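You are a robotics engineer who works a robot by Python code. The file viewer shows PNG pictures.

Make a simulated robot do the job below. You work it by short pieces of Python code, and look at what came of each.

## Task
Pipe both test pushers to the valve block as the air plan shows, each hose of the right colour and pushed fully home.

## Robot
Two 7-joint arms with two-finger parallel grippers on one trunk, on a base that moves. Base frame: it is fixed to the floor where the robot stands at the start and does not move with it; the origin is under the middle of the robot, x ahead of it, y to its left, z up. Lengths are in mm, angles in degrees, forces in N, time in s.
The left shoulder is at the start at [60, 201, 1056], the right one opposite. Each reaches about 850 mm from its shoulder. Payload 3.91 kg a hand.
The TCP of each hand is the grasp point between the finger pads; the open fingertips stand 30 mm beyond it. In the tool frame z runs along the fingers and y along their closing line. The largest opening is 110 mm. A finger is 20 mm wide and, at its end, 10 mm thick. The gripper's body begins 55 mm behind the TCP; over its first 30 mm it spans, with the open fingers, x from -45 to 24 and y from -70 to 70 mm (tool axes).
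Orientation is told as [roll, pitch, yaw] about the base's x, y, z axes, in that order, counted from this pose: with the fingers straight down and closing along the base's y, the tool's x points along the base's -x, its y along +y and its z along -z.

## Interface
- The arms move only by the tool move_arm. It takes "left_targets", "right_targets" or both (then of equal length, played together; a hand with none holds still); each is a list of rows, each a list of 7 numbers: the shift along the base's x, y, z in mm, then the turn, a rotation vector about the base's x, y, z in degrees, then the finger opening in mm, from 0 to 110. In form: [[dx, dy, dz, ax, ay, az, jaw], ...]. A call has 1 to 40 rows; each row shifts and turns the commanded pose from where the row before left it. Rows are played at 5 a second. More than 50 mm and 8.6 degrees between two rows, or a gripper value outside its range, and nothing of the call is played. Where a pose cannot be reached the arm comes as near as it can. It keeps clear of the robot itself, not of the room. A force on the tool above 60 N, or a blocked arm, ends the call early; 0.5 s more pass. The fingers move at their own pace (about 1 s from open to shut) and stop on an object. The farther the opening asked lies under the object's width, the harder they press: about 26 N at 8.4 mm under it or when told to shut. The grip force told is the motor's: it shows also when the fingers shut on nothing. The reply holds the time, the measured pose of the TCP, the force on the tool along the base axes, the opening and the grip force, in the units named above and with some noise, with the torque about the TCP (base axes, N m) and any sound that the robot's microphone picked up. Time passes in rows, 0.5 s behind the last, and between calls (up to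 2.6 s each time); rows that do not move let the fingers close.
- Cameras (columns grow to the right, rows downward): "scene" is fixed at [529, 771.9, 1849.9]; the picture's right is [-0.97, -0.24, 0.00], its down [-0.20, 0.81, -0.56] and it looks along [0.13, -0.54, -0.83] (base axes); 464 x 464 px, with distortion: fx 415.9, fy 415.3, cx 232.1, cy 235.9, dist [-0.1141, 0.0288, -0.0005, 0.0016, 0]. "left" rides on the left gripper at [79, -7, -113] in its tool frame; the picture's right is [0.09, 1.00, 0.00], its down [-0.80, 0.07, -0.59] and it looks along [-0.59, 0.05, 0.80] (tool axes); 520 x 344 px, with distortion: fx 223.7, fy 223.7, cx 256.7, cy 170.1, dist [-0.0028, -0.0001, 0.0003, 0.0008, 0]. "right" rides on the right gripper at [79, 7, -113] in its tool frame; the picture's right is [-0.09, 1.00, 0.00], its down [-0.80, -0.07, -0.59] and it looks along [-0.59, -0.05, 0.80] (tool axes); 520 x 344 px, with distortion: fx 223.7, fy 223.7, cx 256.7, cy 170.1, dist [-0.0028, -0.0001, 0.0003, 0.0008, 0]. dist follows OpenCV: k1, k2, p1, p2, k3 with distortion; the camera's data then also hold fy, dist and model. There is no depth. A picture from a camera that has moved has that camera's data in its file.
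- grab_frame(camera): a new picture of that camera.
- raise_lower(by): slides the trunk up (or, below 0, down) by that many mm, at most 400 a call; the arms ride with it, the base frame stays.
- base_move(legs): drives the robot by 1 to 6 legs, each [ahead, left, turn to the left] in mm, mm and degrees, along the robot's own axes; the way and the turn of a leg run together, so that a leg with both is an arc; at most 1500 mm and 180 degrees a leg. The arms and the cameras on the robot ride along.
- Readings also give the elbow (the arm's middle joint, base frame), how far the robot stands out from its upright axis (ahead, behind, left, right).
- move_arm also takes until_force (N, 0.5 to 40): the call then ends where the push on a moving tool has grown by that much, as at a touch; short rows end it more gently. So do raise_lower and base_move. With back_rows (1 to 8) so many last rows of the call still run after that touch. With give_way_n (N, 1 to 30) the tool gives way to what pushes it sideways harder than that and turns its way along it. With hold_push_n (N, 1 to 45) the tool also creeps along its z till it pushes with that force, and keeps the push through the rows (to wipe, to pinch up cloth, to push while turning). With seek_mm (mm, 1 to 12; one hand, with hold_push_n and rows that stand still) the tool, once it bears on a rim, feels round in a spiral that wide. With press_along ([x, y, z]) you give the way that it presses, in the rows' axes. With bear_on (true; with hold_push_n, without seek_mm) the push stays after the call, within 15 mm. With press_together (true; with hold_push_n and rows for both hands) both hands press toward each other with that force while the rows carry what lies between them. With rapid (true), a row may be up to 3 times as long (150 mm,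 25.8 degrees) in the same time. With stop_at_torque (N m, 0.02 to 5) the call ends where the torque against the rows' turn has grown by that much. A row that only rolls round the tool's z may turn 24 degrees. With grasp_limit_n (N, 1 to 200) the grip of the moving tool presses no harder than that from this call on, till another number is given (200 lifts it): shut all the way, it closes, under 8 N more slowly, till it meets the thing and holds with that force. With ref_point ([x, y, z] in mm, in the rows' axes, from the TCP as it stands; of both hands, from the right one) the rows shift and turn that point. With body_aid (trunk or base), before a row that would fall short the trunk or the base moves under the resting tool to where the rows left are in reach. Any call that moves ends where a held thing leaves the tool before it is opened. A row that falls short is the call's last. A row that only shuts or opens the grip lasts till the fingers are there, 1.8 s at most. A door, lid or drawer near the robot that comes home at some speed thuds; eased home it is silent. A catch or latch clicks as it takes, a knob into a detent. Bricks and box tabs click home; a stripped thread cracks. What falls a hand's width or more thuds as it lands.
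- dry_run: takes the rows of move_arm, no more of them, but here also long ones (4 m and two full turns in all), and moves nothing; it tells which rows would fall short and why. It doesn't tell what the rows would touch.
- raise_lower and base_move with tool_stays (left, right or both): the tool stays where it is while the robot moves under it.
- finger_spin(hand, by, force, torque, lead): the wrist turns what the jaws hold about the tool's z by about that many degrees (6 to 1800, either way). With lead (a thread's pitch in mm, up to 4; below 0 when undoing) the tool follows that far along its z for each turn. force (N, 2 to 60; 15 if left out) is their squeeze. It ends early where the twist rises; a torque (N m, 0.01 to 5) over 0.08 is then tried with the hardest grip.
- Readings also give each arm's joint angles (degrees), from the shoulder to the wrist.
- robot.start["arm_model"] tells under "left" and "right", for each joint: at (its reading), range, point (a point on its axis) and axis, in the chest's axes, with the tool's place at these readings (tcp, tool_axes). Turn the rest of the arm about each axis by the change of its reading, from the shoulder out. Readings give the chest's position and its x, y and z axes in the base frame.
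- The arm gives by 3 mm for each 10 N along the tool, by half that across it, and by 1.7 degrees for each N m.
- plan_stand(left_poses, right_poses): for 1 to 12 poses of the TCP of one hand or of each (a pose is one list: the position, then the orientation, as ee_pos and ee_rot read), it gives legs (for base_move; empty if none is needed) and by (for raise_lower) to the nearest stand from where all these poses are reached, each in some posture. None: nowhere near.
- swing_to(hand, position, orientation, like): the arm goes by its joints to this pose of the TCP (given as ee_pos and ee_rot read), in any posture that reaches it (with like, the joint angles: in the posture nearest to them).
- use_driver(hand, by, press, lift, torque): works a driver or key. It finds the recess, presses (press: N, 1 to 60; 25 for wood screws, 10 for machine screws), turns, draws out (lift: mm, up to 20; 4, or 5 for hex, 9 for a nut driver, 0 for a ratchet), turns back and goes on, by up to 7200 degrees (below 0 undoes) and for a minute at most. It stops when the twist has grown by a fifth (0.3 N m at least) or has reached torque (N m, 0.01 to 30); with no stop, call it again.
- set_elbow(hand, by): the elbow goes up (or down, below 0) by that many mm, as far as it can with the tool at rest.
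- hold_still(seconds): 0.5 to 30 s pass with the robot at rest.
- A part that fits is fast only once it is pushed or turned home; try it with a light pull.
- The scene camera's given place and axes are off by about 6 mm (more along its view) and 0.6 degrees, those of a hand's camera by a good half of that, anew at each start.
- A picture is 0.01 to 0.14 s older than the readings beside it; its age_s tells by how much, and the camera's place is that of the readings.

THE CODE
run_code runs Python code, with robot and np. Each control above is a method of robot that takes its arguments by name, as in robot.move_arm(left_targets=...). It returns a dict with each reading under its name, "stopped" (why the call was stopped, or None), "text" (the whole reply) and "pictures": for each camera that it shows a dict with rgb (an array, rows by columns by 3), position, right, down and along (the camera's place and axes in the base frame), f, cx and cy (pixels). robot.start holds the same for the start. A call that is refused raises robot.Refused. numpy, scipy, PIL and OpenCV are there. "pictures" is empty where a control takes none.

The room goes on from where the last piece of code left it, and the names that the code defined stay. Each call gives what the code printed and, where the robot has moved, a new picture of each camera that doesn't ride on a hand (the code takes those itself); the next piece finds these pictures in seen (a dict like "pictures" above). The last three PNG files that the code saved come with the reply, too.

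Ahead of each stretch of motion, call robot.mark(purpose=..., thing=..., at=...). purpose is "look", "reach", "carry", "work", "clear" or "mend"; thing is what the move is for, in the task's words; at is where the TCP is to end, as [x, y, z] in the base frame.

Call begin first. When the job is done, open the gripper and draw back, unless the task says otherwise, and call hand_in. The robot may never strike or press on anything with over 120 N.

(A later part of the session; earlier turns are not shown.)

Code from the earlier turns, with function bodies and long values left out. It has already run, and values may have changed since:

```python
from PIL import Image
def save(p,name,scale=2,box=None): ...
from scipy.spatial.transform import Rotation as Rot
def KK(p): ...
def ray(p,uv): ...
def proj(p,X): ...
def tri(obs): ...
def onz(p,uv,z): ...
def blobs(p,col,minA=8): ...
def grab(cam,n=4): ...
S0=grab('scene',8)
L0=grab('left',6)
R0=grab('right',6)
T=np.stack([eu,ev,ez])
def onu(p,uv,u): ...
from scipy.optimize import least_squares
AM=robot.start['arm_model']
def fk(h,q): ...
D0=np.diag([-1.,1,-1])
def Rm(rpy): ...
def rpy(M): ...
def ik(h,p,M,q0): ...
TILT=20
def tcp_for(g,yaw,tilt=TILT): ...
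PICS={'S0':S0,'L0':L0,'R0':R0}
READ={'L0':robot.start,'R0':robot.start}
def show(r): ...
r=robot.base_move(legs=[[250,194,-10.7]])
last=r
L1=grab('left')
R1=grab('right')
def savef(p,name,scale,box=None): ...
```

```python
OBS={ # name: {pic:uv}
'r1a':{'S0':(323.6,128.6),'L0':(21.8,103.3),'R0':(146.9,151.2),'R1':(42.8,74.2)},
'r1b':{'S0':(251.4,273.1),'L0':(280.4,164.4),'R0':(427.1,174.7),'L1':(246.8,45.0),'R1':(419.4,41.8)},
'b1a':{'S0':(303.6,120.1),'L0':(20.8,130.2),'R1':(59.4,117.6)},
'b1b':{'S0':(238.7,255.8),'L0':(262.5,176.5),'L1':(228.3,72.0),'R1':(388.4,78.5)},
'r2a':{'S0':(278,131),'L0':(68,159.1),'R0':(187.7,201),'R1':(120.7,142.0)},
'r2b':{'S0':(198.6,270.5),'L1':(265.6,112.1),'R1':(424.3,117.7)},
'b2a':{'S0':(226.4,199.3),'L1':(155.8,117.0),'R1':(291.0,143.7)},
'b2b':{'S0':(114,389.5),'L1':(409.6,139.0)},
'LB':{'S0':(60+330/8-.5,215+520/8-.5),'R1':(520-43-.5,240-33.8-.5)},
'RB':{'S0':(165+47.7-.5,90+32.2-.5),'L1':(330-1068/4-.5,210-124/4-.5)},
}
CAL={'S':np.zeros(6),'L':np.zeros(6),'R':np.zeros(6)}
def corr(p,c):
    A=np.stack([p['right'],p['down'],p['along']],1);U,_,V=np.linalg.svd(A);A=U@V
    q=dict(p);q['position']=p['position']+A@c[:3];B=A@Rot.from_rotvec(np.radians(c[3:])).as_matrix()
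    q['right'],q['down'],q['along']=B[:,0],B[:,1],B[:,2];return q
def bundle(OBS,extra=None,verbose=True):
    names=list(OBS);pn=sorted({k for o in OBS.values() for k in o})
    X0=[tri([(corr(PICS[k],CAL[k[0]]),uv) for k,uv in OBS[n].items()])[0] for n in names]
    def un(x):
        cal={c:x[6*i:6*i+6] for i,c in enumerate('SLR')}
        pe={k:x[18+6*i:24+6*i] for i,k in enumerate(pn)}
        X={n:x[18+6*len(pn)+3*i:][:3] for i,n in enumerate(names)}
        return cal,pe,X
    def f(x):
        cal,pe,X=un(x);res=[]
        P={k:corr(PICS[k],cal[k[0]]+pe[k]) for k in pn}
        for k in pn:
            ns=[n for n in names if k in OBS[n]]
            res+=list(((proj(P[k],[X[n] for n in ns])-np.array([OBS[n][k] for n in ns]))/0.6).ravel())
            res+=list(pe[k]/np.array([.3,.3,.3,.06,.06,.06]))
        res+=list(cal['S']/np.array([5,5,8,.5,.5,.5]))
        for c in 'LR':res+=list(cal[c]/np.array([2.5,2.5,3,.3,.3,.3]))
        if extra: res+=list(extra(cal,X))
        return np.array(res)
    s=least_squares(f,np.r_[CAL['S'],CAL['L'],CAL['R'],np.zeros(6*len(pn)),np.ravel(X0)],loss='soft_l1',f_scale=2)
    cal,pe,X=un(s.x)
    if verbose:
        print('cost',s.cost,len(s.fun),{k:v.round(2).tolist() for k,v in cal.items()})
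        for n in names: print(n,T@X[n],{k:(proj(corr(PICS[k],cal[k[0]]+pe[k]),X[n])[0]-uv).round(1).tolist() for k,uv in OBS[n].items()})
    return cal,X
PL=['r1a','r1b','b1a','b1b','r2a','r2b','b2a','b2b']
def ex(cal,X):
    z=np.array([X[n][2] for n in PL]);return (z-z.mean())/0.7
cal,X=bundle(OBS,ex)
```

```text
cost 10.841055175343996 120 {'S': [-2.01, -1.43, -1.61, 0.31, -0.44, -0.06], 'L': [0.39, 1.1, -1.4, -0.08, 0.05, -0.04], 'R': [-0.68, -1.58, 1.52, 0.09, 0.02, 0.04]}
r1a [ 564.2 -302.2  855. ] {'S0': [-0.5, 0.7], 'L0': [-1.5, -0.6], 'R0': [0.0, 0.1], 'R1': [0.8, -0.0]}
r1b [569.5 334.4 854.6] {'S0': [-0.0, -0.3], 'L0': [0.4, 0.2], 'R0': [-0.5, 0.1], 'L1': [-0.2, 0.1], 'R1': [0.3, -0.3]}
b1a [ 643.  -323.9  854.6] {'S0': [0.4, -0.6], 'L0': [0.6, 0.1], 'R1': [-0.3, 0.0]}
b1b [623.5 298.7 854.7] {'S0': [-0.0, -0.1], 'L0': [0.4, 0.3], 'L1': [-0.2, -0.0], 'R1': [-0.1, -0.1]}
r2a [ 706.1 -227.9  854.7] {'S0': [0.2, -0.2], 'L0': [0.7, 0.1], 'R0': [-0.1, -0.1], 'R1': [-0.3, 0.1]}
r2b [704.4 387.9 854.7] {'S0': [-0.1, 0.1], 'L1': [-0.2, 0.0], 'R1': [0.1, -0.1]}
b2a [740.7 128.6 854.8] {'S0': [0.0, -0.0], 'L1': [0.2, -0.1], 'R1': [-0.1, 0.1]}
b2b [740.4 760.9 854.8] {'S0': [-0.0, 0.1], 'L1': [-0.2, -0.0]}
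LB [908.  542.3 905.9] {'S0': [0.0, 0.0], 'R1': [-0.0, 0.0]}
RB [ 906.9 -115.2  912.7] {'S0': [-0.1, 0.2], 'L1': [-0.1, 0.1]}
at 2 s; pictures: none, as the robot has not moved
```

```python
from scipy.spatial.transform import Slerp
CAL={k:v.copy() for k,v in cal.items()};XP=dict(X)
TH=-10.4
def W(uvz): return T.T@np.array(uvz,float)
def pose(h,r=None):
    r=r or last
    return np.array(r[h+'_ee_pos'],float),Rm(r[h+'_ee_rot'])
JAW={'left':110.,'right':110.}
def ease(n):
    t=np.linspace(0,1,n+1);return t*t*(3-2*t)*0.6+0.4*t
def path(h,wps,n,jaw=None,jaw_span=(0,1),rot_span=(0,1)):
    # wps: control points (Bezier) ending in (p,M); smooth rows
    p0,M0=pose(h);pe,Me=wps[-1];cps=[p0]+[np.array(w,float) for w in wps[:-1]]+[np.array(pe,float)]
    def bez(t):
        c=cps
        while len(c)>1:c=[a*(1-t)+b*t for a,b in zip(c[:-1],c[1:])]
        return c[0]
    tt=np.linspace(0,1,201);pp=np.array([bez(t) for t in tt]);s=np.r_[0,np.cumsum(np.linalg.norm(np.diff(pp,axis=0),axis=1))]+tt*1e-6
    e=ease(n);P=np.array([bez(np.interp(x*s[-1],s,tt)) for x in e])
    sl=Slerp([0,1],Rot.from_matrix([M0,Me]));Q=sl(np.clip((e-rot_span[0])/(rot_span[1]-rot_span[0]),0,1))
    j0=JAW[h];j1=j0 if jaw is None else jaw
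    J=j0+(j1-j0)*np.clip((np.linspace(0,1,n+1)-jaw_span[0])/(jaw_span[1]-jaw_span[0]),0,1)
    return [[*map(float,P[i+1]-P[i]),*map(float,(Q[i+1]*Q[i].inv()).as_rotvec(degrees=True)),float(J[i+1])] for i in range(n)]
def lim(rows):
    a=np.array(rows);return np.linalg.norm(a[:,:3],axis=1).max().round(1),np.linalg.norm(a[:,3:6],axis=1).max().round(1)
def brief(r):
    print('t',r.get('time'),'stopped:',r.get('stopped'))
    for h in('left','right'):
        if h+'_ee_pos' in r:
            print(h,'uvz',T@np.array(r[h+'_ee_pos']),'rot',r[h+'_ee_rot'],'F(uvz)',T@np.array(r[h+'_ft_force']),'tq',r[h+'_wrist_torque'],'w',r[h+'_gripper_width'],r[h+'_gripper_force'],'q',np.round(r[h+'_joint angles']))
    known=('time','left_','right_','trunk tr','robot x','stands','chest')
    print([l for l in r['text'].split('\n') if not l.startswith(known)])
def go(l=None,r=None,**kw):
    global last
    a={}
    if l is not None:a['left_targets']=l
    if r is not None:a['right_targets']=r
    res=robot.move_arm(**a,**kw);last={**last,**res}
    if l is not None:JAW['left']=l[-1][6]
    if r is not None:JAW['right']=r[-1][6]
    brief(res);return res
def snap(name,n=4):
    cam={'L':'left','R':'right','S':'scene'}[name[0]];PICS[name]=grab(cam,n);READ[name]=last;return PICS[name]
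def C(name): return corr(PICS[name],CAL[name[0]])
ML=Rm([0,-TILT,TH+90]);MR=Rm([0,-TILT,TH-90])
pl=XP['b2b']-ML[:,2]*(22+55);pr=XP['b2a']-MR[:,2]*(22+55)
l=path('left',[pl-ML[:,2]*120,(pl,ML)],18,36);r=path('right',[pr-MR[:,2]*90,(pr,MR)],18,36)
print(lim(l),lim(r),T@pl,T@pr)
d=robot.dry_run(left_targets=l,right_targets=r);print(d['text'])
```

```text
(np.float64(37.8), np.float64(6.6)) (np.float64(22.0), np.float64(6.6)) [740.4 734.6 927.2] [740.7 154.9 927.1]
every row is in reach
at 2 s; pictures: scene
```

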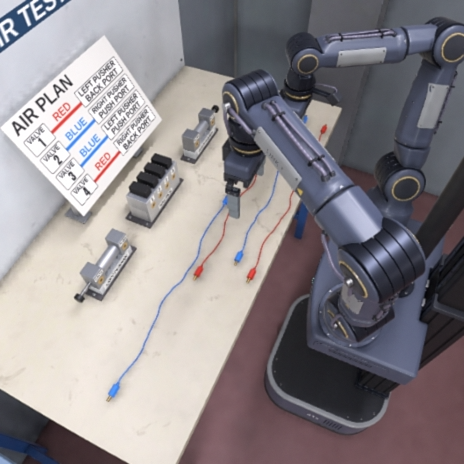

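```python
robot.mark(purpose='reach',thing='blue hose (both plugs)',at=pl.tolist())
go(l,r)
snap('L2');snap('R2')
savef(PICS['L2'],'l.png',2.5);savef(PICS['R2'],'r.png',2.5)
```

```text
t 6.5 stopped: None
left uvz [739.1 734.5 925.6] rot [-0.1, -19.9, 79.7] F(uvz) [-0.6 -0.6  0.3] tq [0.02, -0.01, -0.01] w 36.2 0.1 q [  6.  41. -31.  76. -20.  49.  73.]
right uvz [740.  156.7 925. ] rot [0.0, -20.4, -100.4] F(uvz) [-0.7  0.4 -0.2] tq [0.01, -0.03, -0.01] w 36.6 0.0 q [-34.  54. -12.  80. -28.  68. 131.]
["left joints allow a turn about the tool's z of: [260.0, -140.0]", "right joints allow a turn about the tool's z of: [100.0, -320.0]"]
at 6 s; pictures: scene, l.png, r.png
```

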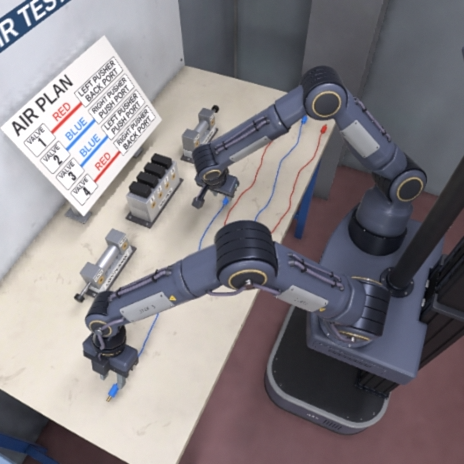

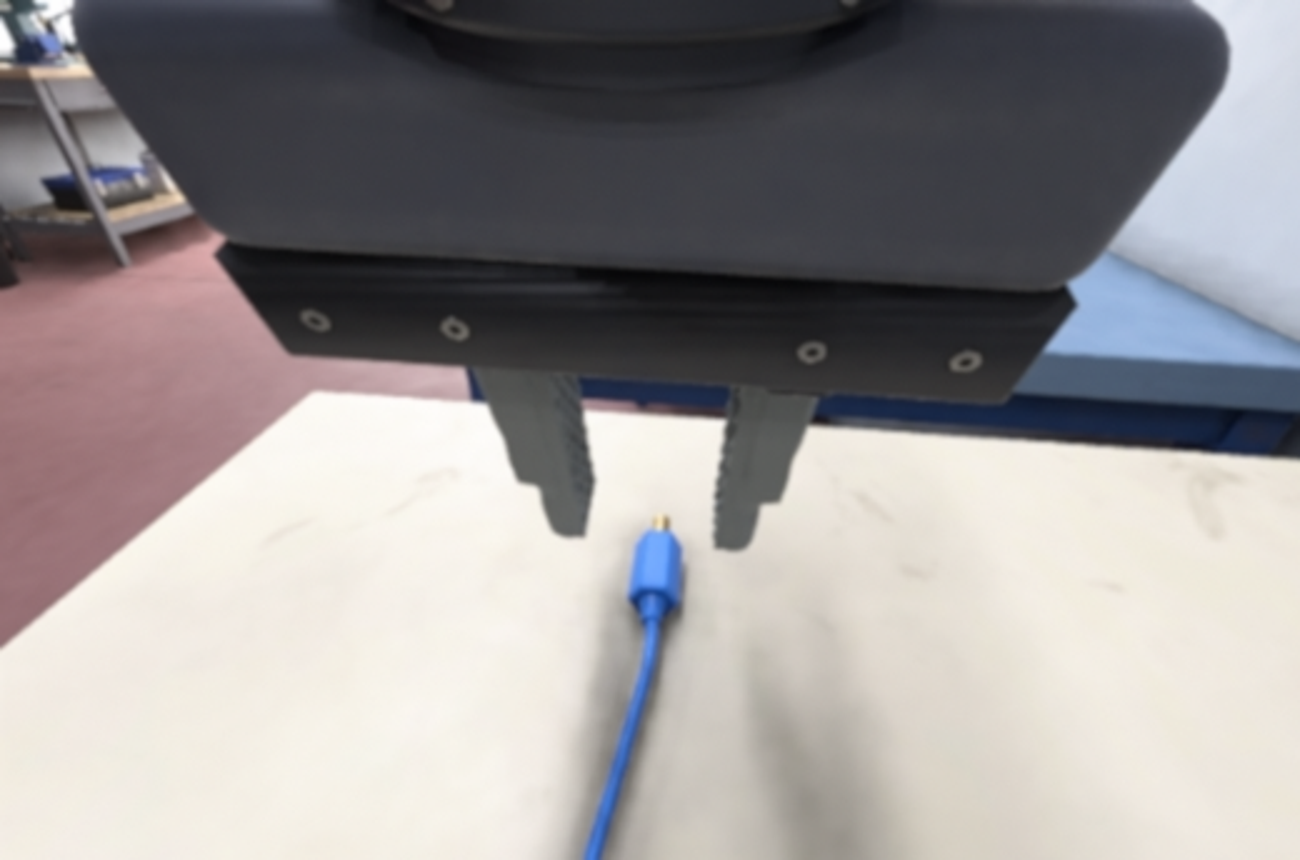

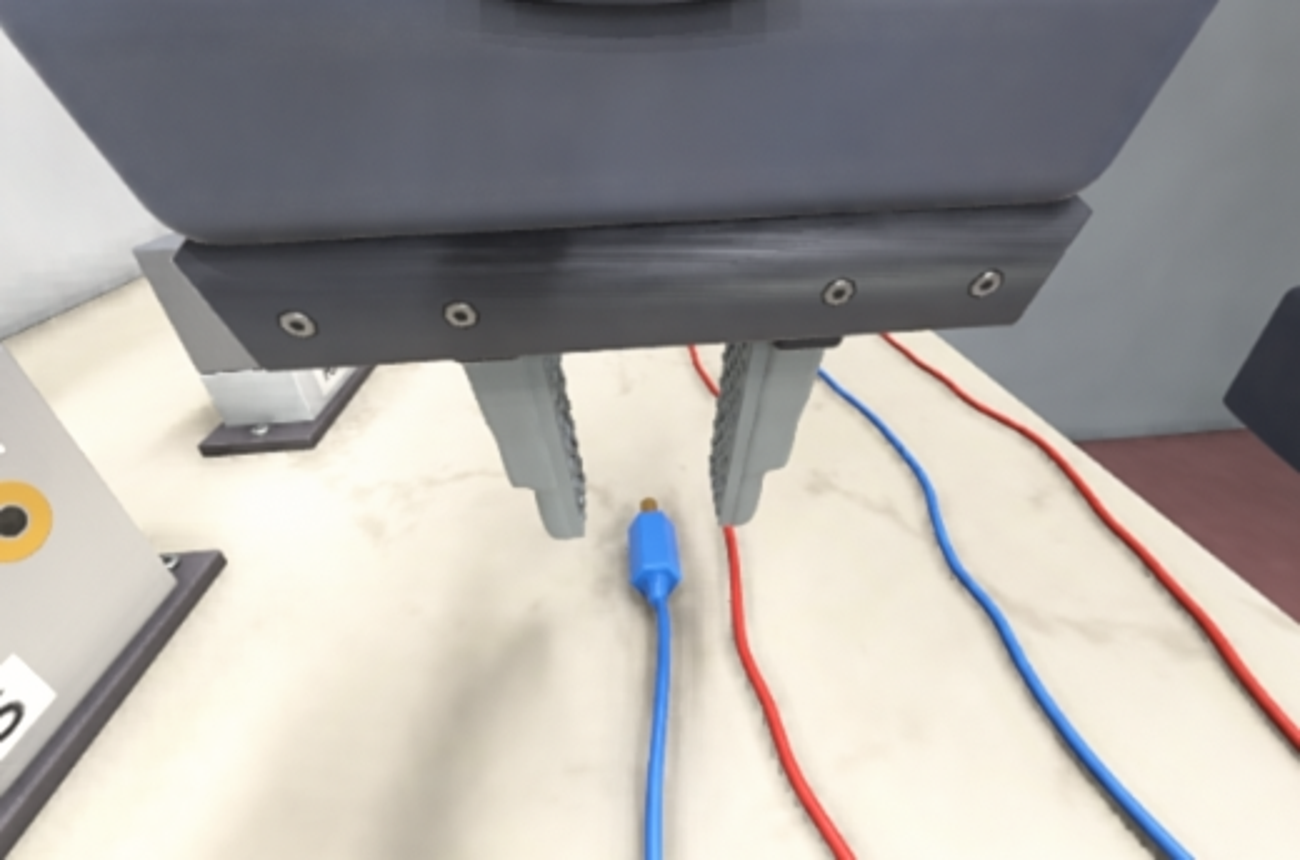

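```python
from PIL import ImageDraw
def view(name,out,box,scale,pts=(),lines=(),flip=False):
    p=C(name);im=Image.fromarray(p['rgb']).crop(box);im=im.resize((im.width*scale,im.height*scale),Image.BICUBIC)
    d=ImageDraw.Draw(im)
    def px(X):return [tuple((uv+.5-np.array(box[:2]))*scale) for uv in proj(p,X)]
    for ln in lines:d.line(px(ln),fill=(0,200,0),width=1)
    if len(pts):
        for x,y in px(pts):d.ellipse((x-3,y-3,x+3,y+3),outline=(255,0,255))
    if flip:im=im.rotate(180)
    im.save(out)
def fingerlines(name):
    h={'L':'left','R':'right'}[name[0]];p,M=pose(h,READ[name]);w=READ[name][h+'_gripper_width']/2
    return [[p+M@np.array(a) for a in ([10,s*w,-30],[10,s*w,30],[-10,s*w,30],[-10,s*w,-30])] for s in(1,-1)]
view('L2','l.png',(205,85,315,165),12,[XP['b2b']],fingerlines('L2'))
view('R2','r.png',(205,85,315,165),12,[XP['b2a']],fingerlines('R2'))
print(blobs(PICS['L2'],'b'),blobs(PICS['R2'],'b'))
```

```text
[([262.5, 85.9], 852)] [([83.2, 42.6], 456), ([256.9, 87.4], 991), ([143.0, 130.0], 9)]
at 6 s; pictures: l.png, r.png
```

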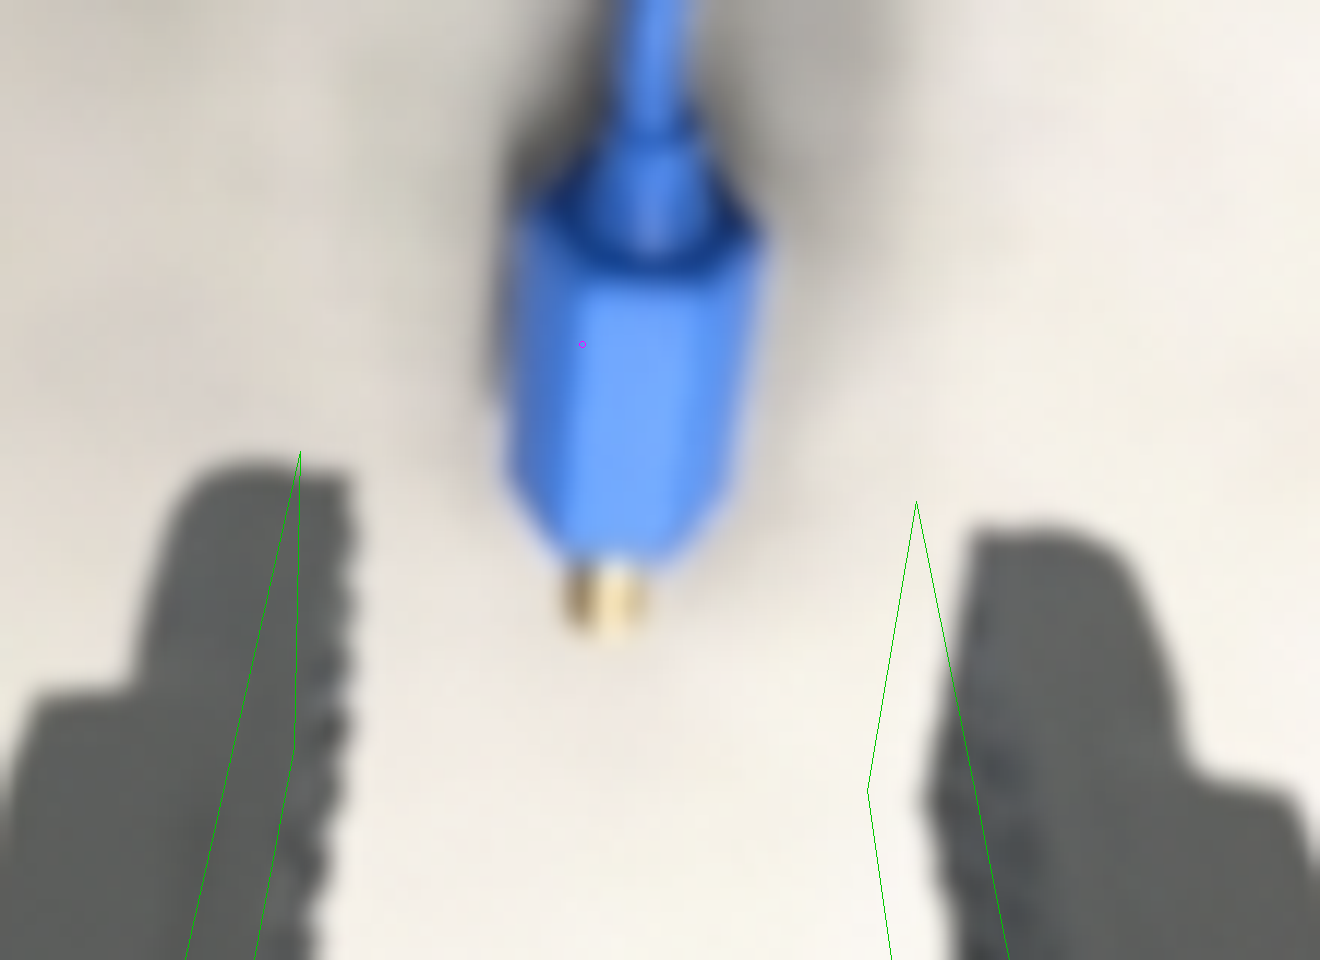

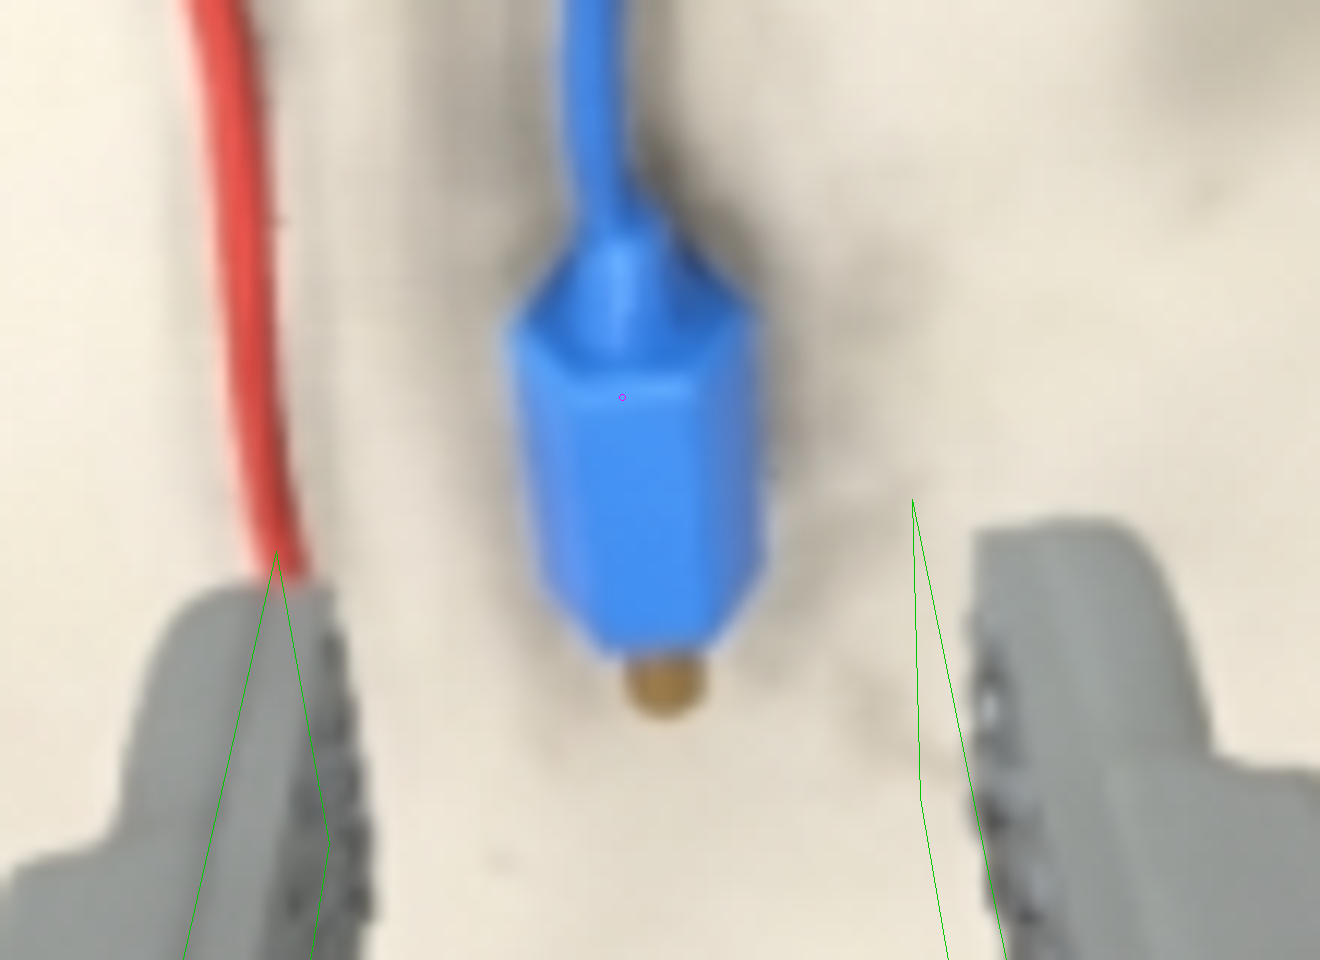

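```python
view('L1','a.png',(160,105,370,175),6,[],fingerlines('L1'))
view('R1','b.png',(160,105,370,175),6,[],fingerlines('R1'))
view('R2','c.png',(410,100,520,200),10)
```

```text
at 6 s; pictures: a.png, b.png, c.png
```

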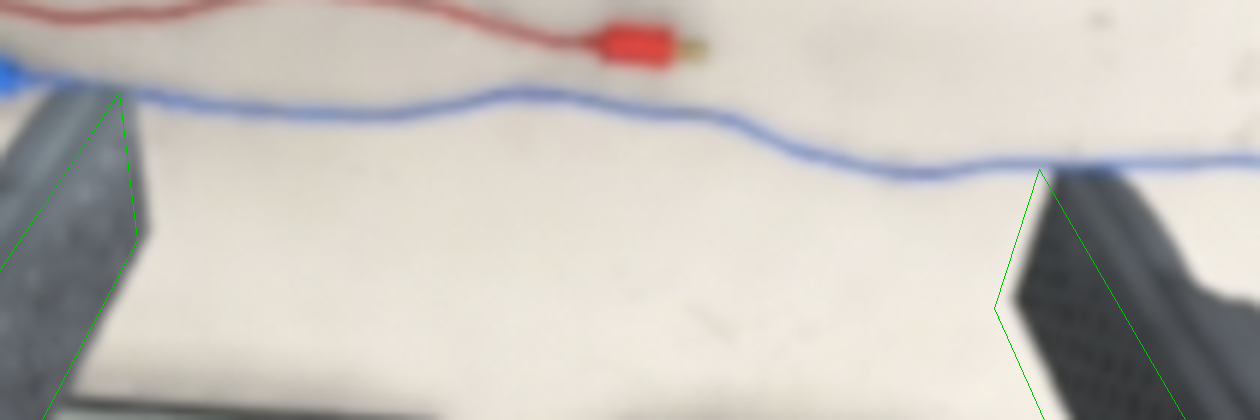

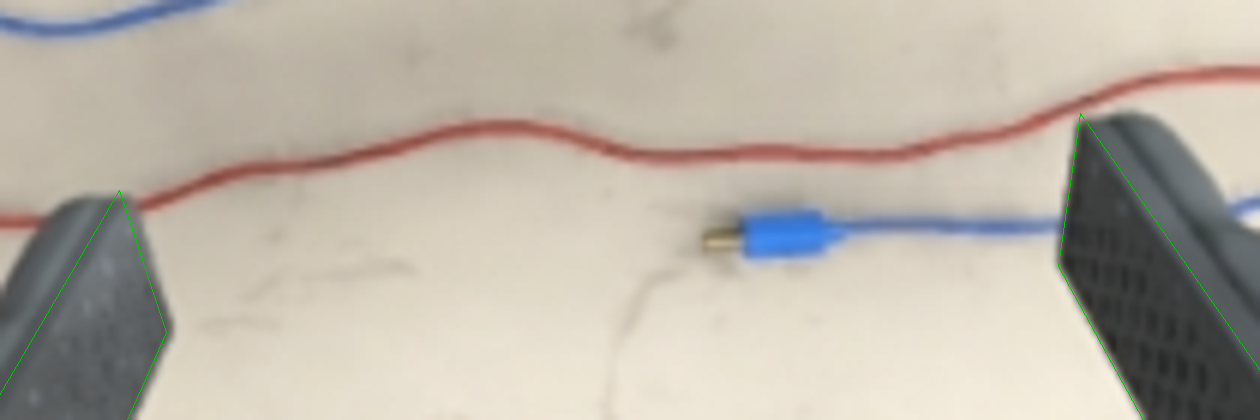

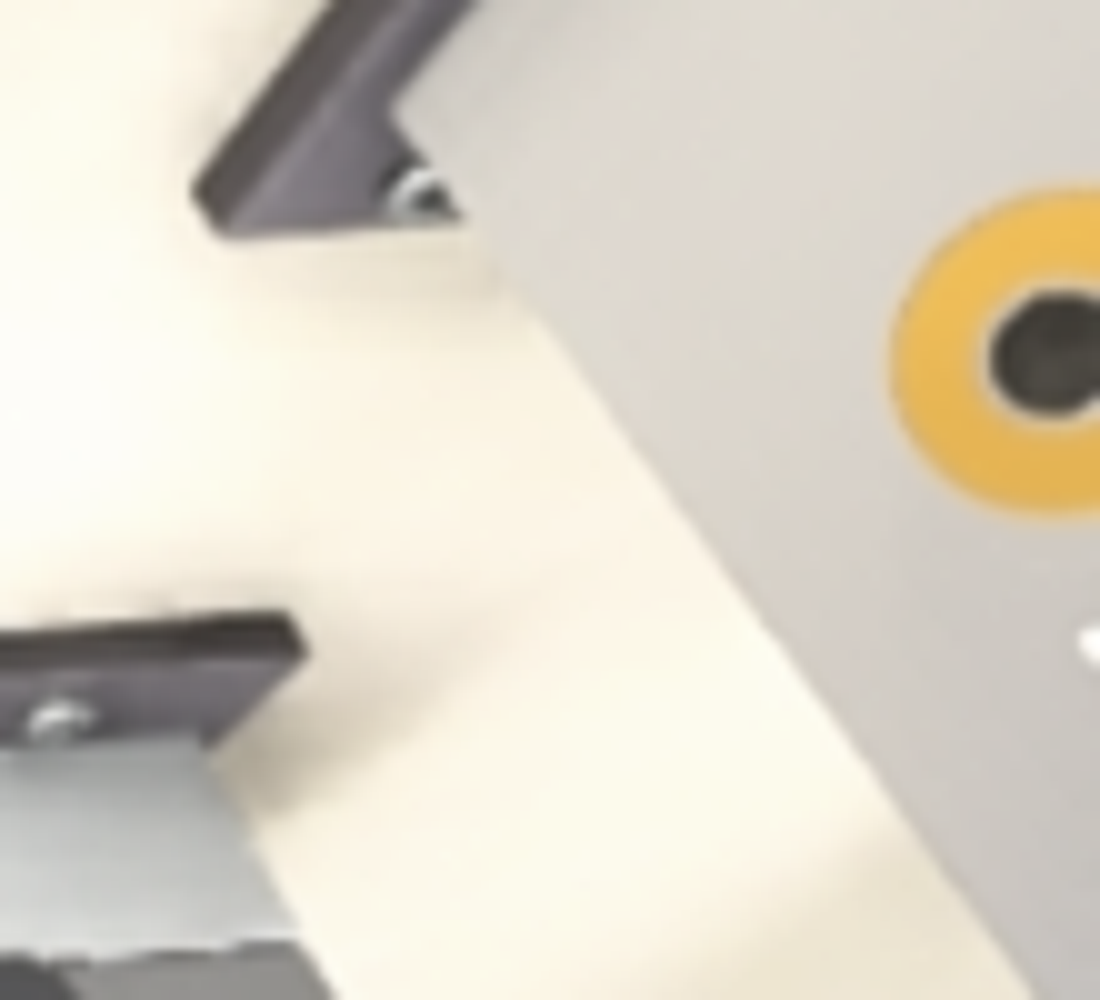

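```python
np.set_printoptions(precision=2,suppress=True,linewidth=160)
for n in ('L0','L1','L2','R0','R1','R2'):
    h={'L':'left','R':'right'}[n[0]];p,M=pose(h,READ[n]);q=PICS[n]
    print(n,M.T@(q['position']-p),Rot.from_matrix(M.T@np.stack([q['right'],q['down'],q['along']],1)).as_euler('xyz',degrees=True))
for i in range(4):
    q=robot.grab_frame(camera='right')['pictures']['right'];print(q['position'],q['along']*100,q['age_s'])
g=robot.grab_frame(camera='right');print(g['taken'])
```

```text
L0 [  78.1    -8.3  -113.58] [-36.47  -0.23  85.05]
L1 [  79.9    -6.89 -115.03] [-36.53  -0.16  84.85]
L2 [  77.54   -5.74 -113.67] [-36.49   0.11  84.98]
R0 [  78.2     5.7  -112.76] [-36.47   0.04  95.01]
R1 [  78.2     5.88 -111.83] [-36.5   -0.06  95.01]
R2 [  77.1     8.17 -113.17] [-36.4    0.11  94.99]
[ 784.3  128.9 1004.2] [-20.   -81.2  -54.83] 0.04
[ 784.3  128.9 1004.2] [-20.   -81.2  -54.83] 0.04
[ 784.3  128.9 1004.2] [-20.   -81.2  -54.83] 0.04
[ 784.3  128.9 1004.2] [-20.   -81.2  -54.83] 0.04
at 6 s; pictures: none, as the robot has not moved
```

```python
NOM={'L':(np.array([78.7,-6.9,-113.2]),Rot.from_euler('xyz',[-36.48,0,85],degrees=True).as_matrix()),
     'R':(np.array([78.7,6.9,-113.2]),Rot.from_euler('xyz',[-36.48,0,95],degrees=True).as_matrix())}
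def toolof(p,c):
    A=np.stack([p['right'],p['down'],p['along']],1);U,_,V=np.linalg.svd(A);A=U@V
    M=A@NOM[c][1].T;return p['position']-M@NOM[c][0],M
def toolcam(c,cal=None):
    q=dict(PICS[c+'0']);q['position']=NOM[c][0];q['right'],q['down'],q['along']=NOM[c][1].T
    return corr(q,CAL[c] if cal is None else cal)
def zp(box,s,x,y):return (box[0]+x/s-.5,box[1]+y/s-.5)
b1=(160,105);b2=(205,85)
FING={'L':[([10,-55,30],zp(b1,6,131,88)),([-10,-55,30],zp(b1,6,151,232)),([10,55,30],zp(b1,6,1056,166)),([-10,55,30],zp(b1,6,1013,298)),
           ([10,-18.1,30],zp(b2,12,352,470)),([10,18.1,30],zp(b2,12,973,527)),([-10,18.1,30],zp(b2,12,925,800))],
      'R':[([10,-55,30],zp(b1,6,131,194)),([-10,-55,30],zp(b1,6,174,329)),([10,55,30],zp(b1,6,1081,116)),([-10,55,30],zp(b1,6,1058,262)),
           ([10,-18.2,30],zp(b2,12,333,585)),([10,18.2,30],zp(b2,12,975,532))]}
OBS['b2b']['L2']=zp(b2,12,632,362);OBS['b2a']['R2']=zp(b2,12,644,454)
OBS['V4']={'S0':(110+510/8-.5,130+371/8-.5),'R2':zp((410,100),10,1058,353)}
def ex(cal,X):
    z=np.array([X[n][2] for n in PL]);res=list((z-z.mean())/0.5)
    for c in 'LR':
        res+=list(((proj(toolcam(c,cal[c]),[a for a,b in FING[c]])-np.array([b for a,b in FING[c]]))/0.8).ravel())
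    return res
cal,X=bundle(OBS,ex);CAL={k:v.copy() for k,v in cal.items()};XP=dict(X)
for c in 'LR':print((proj(toolcam(c),[a for a,b in FING[c]])-np.array([b for a,b in FING[c]])).T)
for n in('L2','R2'):
    p,M=toolof(PICS[n],n[0]);print(T@p,rpy(M))
zc=XP['b2a'][2]
for n,pts in (('L2',[(527,215),(768,238),(506,478),(728,495)]),('R2',[(508,333),(757,315),(540,583),(770,565)])):
    print(np.array([T@onz(C(n),zp(b2,12,*a),zc) for a in pts]))
```

```text
cost 20.14644266320072 166 {'S': [-0.29, -3.65, -2.17, 0.32, -0.46, -0.09], 'L': [-1.72, 1.93, -2.93, -0.04, 0.09, -0.09], 'R': [-2.54, -2.15, 0.58, -0.05, 0.05, 0.04]}
r1a [ 563.79 -302.73  857.29] {'S0': [-0.6, 0.9], 'L0': [-1.3, -0.7], 'R0': [0.1, 0.2], 'R1': [0.5, 0.0]}
r1b [568.98 332.07 857.04] {'S0': [-0.0, -0.5], 'L0': [0.3, 0.3], 'R0': [-0.5, 0.2], 'L1': [-0.3, 0.1], 'R1': [0.5, -0.3]}
b1a [ 642.43 -324.16  857.15] {'S0': [0.3, -0.4], 'L0': [0.7, 0.1], 'R1': [-0.4, 0.1]}
b1b [622.81 296.59 857.12] {'S0': [-0.0, -0.2], 'L0': [0.3, 0.3], 'L1': [-0.3, -0.0], 'R1': [0.1, -0.1]}
r2a [ 705.32 -228.65  857.19] {'S0': [0.2, -0.0], 'L0': [0.6, 0.1], 'R0': [-0.1, -0.0], 'R1': [-0.4, 0.2]}
r2b [703.6  385.69 857.13] {'S0': [-0.0, -0.1], 'L1': [-0.3, 0.0], 'R1': [0.3, -0.0]}
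b2a [740.19 126.45 857.31] {'S0': [0.0, -0.2], 'L1': [-0.1, -0.1], 'R1': [-0.3, 0.3], 'R2': [-0.1, -0.3]}
b2b [738.87 759.69 857.4 ] {'S0': [-0.1, 0.5], 'L1': [0.4, -0.0], 'L2': [-0.1, -0.4]}
LB [907.14 540.41 907.8 ] {'S0': [0.0, 0.0], 'R1': [-0.0, 0.0]}
RB [ 905.58 -115.18  915.88] {'S0': [-0.1, 0.3], 'L1': [-0.2, 0.1]}
V4 [909.31 145.87 907.72] {'S0': [0.2, -0.2], 'R2': [0.0, -0.1]}
[[ 0.44 -0.    0.16 -0.35  0.77 -0.33 -0.63]
 [ 0.03  0.91 -0.31  0.88 -0.14 -0.73  0.27]]
[[ 0.19  0.52 -0.53 -0.26  0.68 -0.66]
 [-0.18  0.66  0.18  0.91 -0.74 -0.51]]
[737.65 735.4  926.45] [  0.   -19.9   79.72]
[741.48 155.23 925.38] [   0.11  -20.33 -100.39]
[[747.23 747.76 857.31]
 [730.12 747.9  857.31]
 [747.44 773.53 857.31]
 [729.95 773.35 857.31]]
[[731.62 138.62 857.31]
 [749.17 138.32 857.31]
 [731.11 112.84 857.31]
 [749.17 112.79 857.31]]
at 6 s; pictures: none, as the robot has not moved
```

```python
def sync():
    # tool poses from the hand cameras' poses (less noisy than the readings)
    global CUR
    CUR={}
    for h,c in(('left','L'),('right','R')):
        CUR[h]=toolof(robot.grab_frame(camera=h)['pictures'][h],c)
def pose(h,r=None):
    if r is None:return CUR[h]
    return np.array(r[h+'_ee_pos'],float),Rm(r[h+'_ee_rot'])
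def go(l=None,r=None,**kw):
    global last
    a={}
    if l is not None:a['left_targets']=l
    if r is not None:a['right_targets']=r
    res=robot.move_arm(**a,**kw);last={**last,**res}
    if l is not None:JAW['left']=l[-1][6]
    if r is not None:JAW['right']=r[-1][6]
    brief(res);sync()
    for h in CUR:print(h,'cam-based',T@CUR[h][0],rpy(CUR[h][1]))
    return res
def fingerlines(name):
    h={'L':'left','R':'right'}[name[0]];p,M=toolof(PICS[name],name[0]);w=READ[name][h+'_gripper_width']/2
    return [[p+M@np.array(a) for a in ([10,s*w,-30],[10,s*w,30],[-10,s*w,30],[-10,s*w,-30])] for s in(1,-1)]
sync()
ZG=883.3
gl=W([738.7,760.6-11.2,ZG]);gr=W([740.3,125.6+11.2,ZG])
l=path('left',[(gl,ML)],6,34);r=path('right',[(gr,MR)],6,34)
l=[a[:6]+[36] for a in l];r=[a[:6]+[36] for a in r]
robot.mark(purpose='reach',thing='blue hose (both plugs)',at=gl.tolist())
go(l,r,until_force=4)
snap('L3');snap('R3')
view('L3','l.png',(205,95,315,190),10,[XP['b2b']],fingerlines('L3'))
view('R3','r.png',(205,95,315,190),10,[XP['b2a']],fingerlines('R3'))
```

```text
t 9.2 stopped: stopped in row 6 (right hand): the force on the tool changed by as much as was asked; the commanded pose now lies on the row's line, as far along as the tool got
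left uvz [742.31 749.41 885.1 ] rot [-0.1, -19.9, 79.6] F(uvz) [0.09 0.63 0.3 ] tq [-0.02, -0.02, -0.01] w 36.2 0.1 q [ 10.  46. -30.  74. -19.  45.  72.]
right uvz [738.2 136.4 883.9] rot [-0.1, -20.0, -100.3] F(uvz) [0.55 0.31 1.5 ] tq [-0.02, 0.03, -0.02] w 36.2 0.1 q [-30.  56. -12.  84. -30.  61. 132.]
["left joints allow a turn about the tool's z of: [270.0, -140.0]", "right joints allow a turn about the tool's z of: [100.0, -320.0]", "stopped in row 6 (right hand): the force on the tool changed by as much as was asked; the commanded pose now lies on the row's line, as far along as the tool got"]
left cam-based [740.59 748.61 885.96] [  0.02 -19.91  79.51]
right cam-based [738.95 136.77 883.43] [  -0.18  -19.98 -100.21]
at 9 s; pictures: scene, l.png, r.png
```

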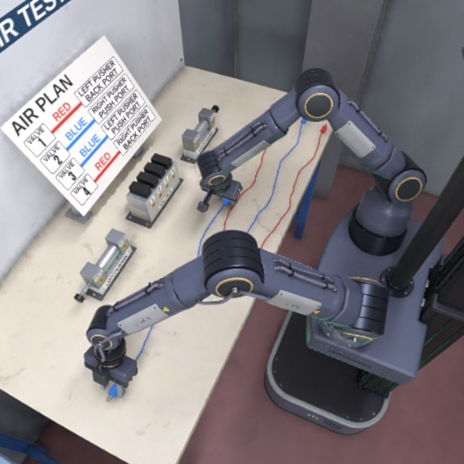

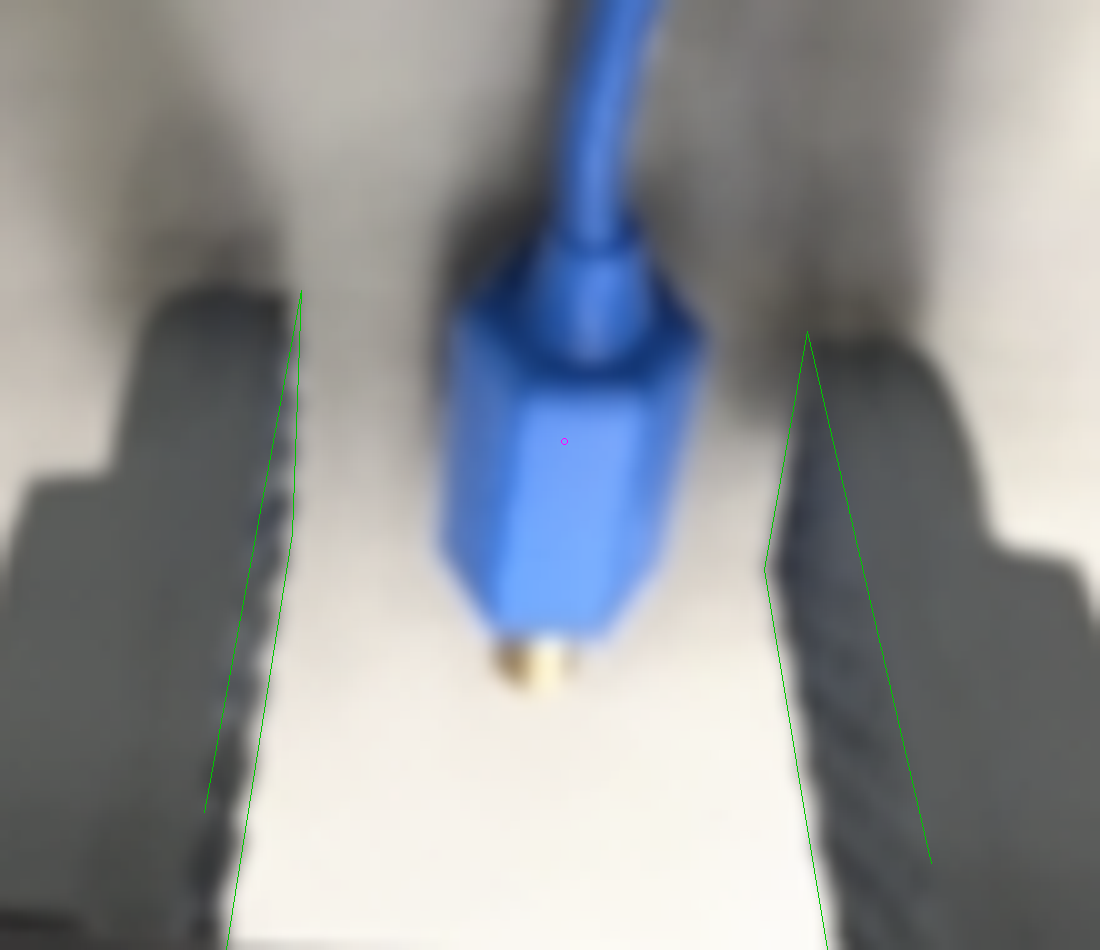

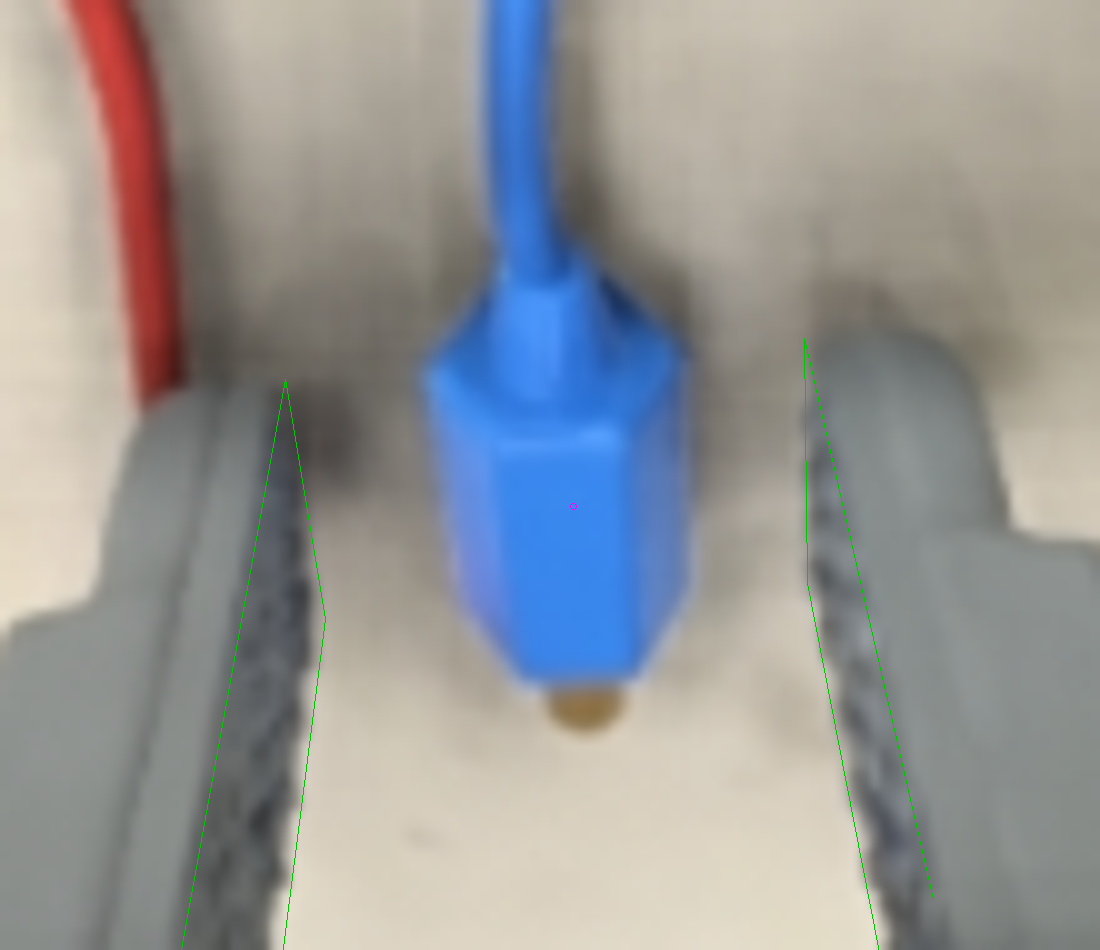

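```python
robot.mark(purpose='reach',thing='blue hose (both plugs)',at=W([739,749,885]).tolist())
dl=W([-1.2,0,-0.6]);dr=W([0.5,0,1.0])
go([[*dl,0,0,0,30],[0,0,0,0,0,0,0]],[[*dr,0,0,0,30],[0,0,0,0,0,0,0]])
snap('L4');snap('R4')
view('L4','l.png',(205,95,315,190),10,[],fingerlines('L4'))
view('R4','r.png',(205,95,315,190),10,[],fingerlines('R4'))
```

```text
t 10.6 stopped: None
left uvz [739.18 747.62 883.6 ] rot [0.4, -20.1, 79.5] F(uvz) [-0.35  0.24  0.3 ] tq [-0.01, -0.03, 0.03] w 16.7 26.4 q [ 10.  46. -31.  75. -19.  45.  73.]
right uvz [738.25 136.71 885.7 ] rot [0.1, -19.9, -100.4] F(uvz) [-0.26 -1.37 -0.6 ] tq [0.01, -0.01, -0.02] w 16.4 25.4 q [-30.  56. -12.  84. -31.  61. 132.]
["left joints allow a turn about the tool's z of: [270.0, -140.0]", "right joints allow a turn about the tool's z of: [100.0, -320.0]"]
left cam-based [739.57 748.39 885.28] [  0.3 -20.2  79.4]
right cam-based [738.2  134.43 885.67] [   0.15  -19.97 -100.31]
at 11 s; pictures: scene, l.png, r.png
```

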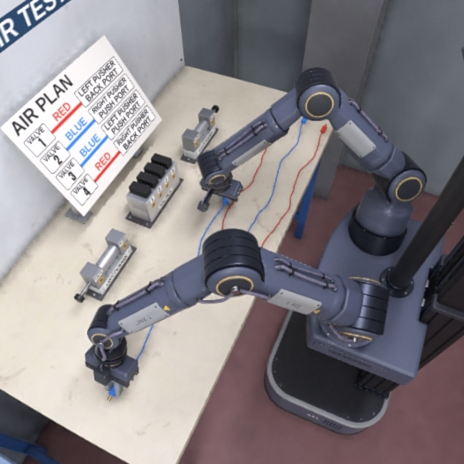

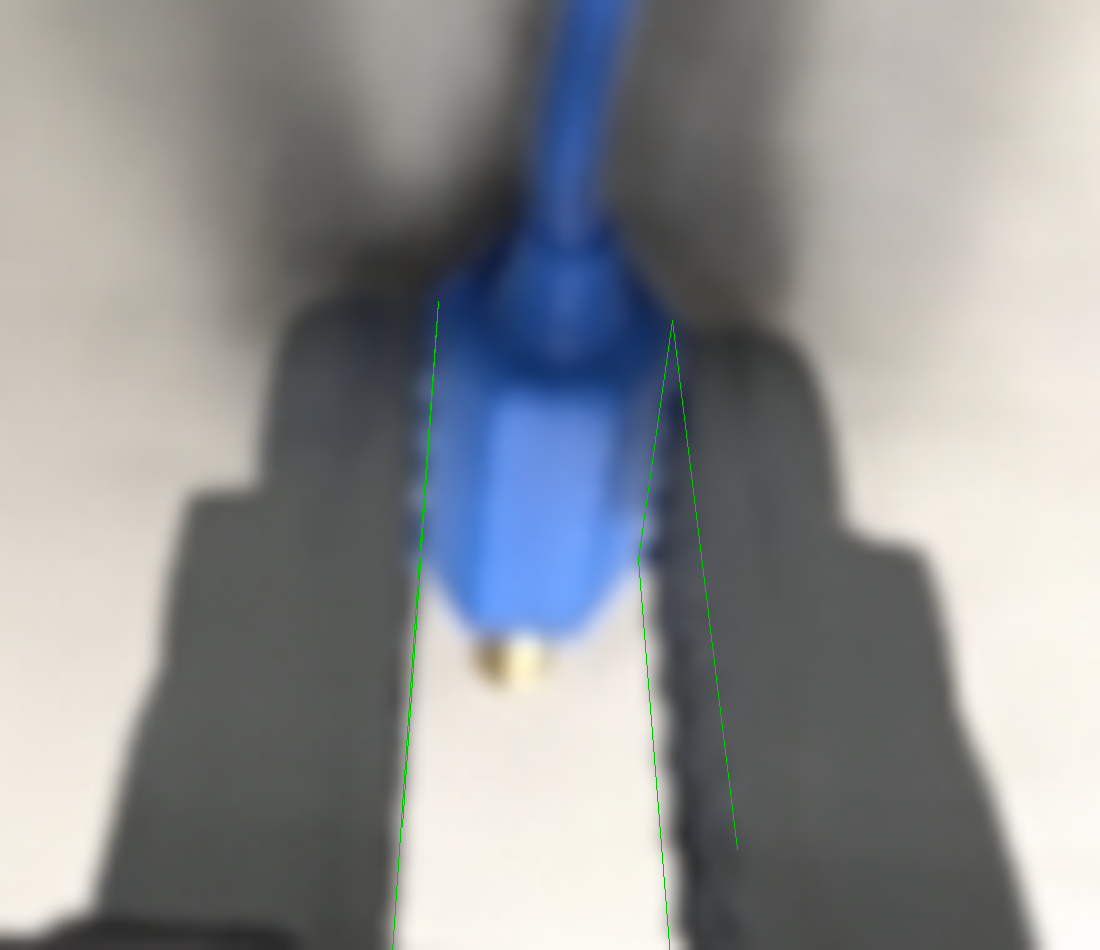

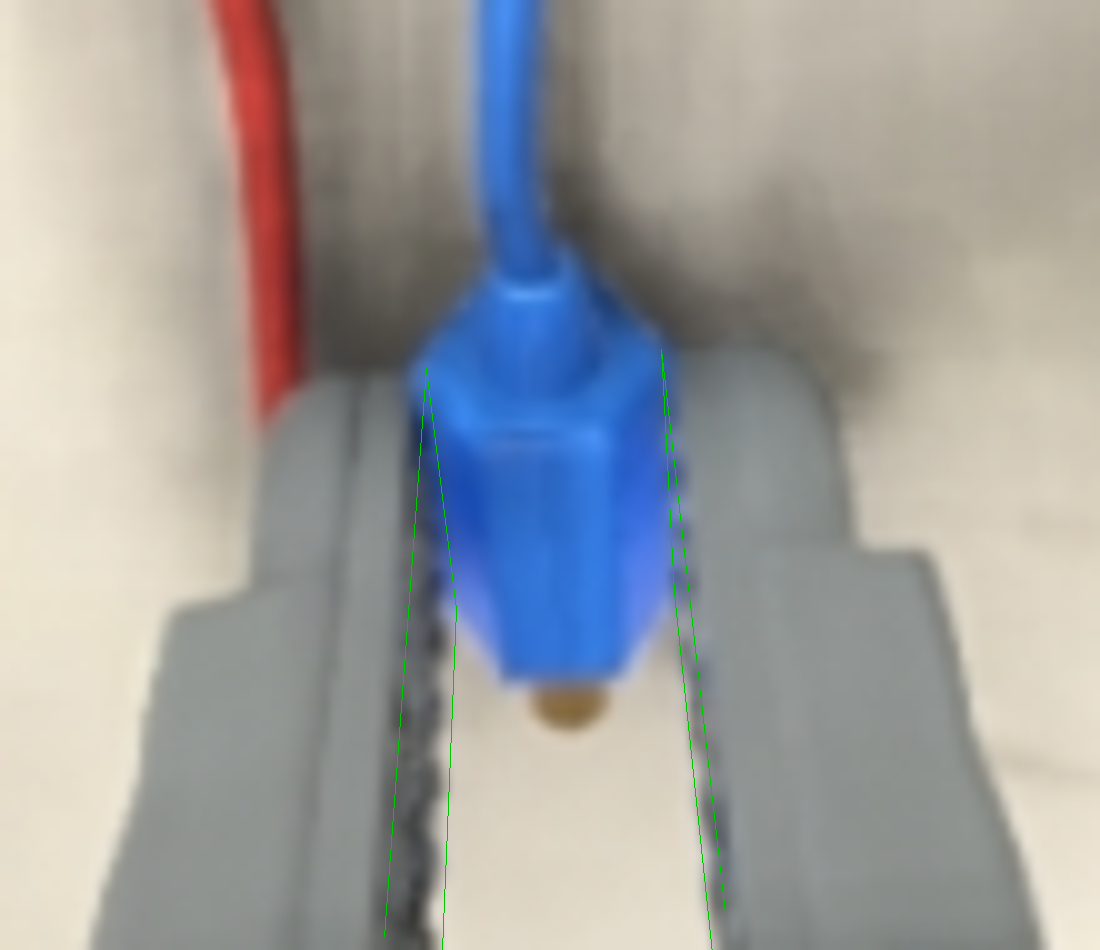

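```python
MP=Rm([0,-TILT,TH])
UF=908.;ZP=909.
def pre(v,gap,up): # TCP with the nipple's tip `gap` before the face and `up` above the port
    return W([UF-gap-14-24,v,ZP+up+25.3])
pl=pre(427,35,28);pr=pre(186,35,28)
l=path('left',[W([745,745,950]),W([830,700,965]),(pl,MP)],18,rot_span=(0.1,1))
r=path('right',[W([742,137,960]),(pr,MP)],18,rot_span=(0.1,1))
print(lim(l),lim(r));d=robot.dry_run(left_targets=l,right_targets=r);print(d['text'])
if 'every row' in d['text']:
    robot.mark(purpose='carry',thing='blue hose to valve 3 and left pusher push port',at=pl.tolist())
    go(l,r)
    snap('L5');snap('R5')
    savef(PICS['L5'],'l.png',2.5);savef(PICS['R5'],'r.png',2.5)
```

```text
(np.float64(27.1), np.float64(7.2)) (np.float64(10.8), np.float64(7.2))
every row is in reach
t 14.8 stopped: None
left uvz [835.31 426.6  962.6 ] rot [-0.5, -19.9, -10.3] F(uvz) [-0.46 -0.29 -0.3 ] tq [-0.01, -0.01, -0.04] w 16.8 26.1 q [ -5.  38.  -3.  84. -28.  41.  18.]
right uvz [834.86 186.98 962.1 ] rot [-0.4, -19.9, -10.3] F(uvz) [-0.8   0.46 -0.6 ] tq [-0.01, -0.01, -0.02] w 16.4 26.4 q [-17.  50.  10.  76. -45.  51.  47.]
["left joints allow a turn about the tool's z of: [210.0, -210.0]", "right joints allow a turn about the tool's z of: [180.0, -230.0]"]
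left cam-based [834.9  427.67 964.18] [ -0.46 -19.89 -10.32]
right cam-based [836.85 186.43 963.21] [ -0.45 -19.85 -10.27]
at 15 s; pictures: scene, l.png, r.png
```

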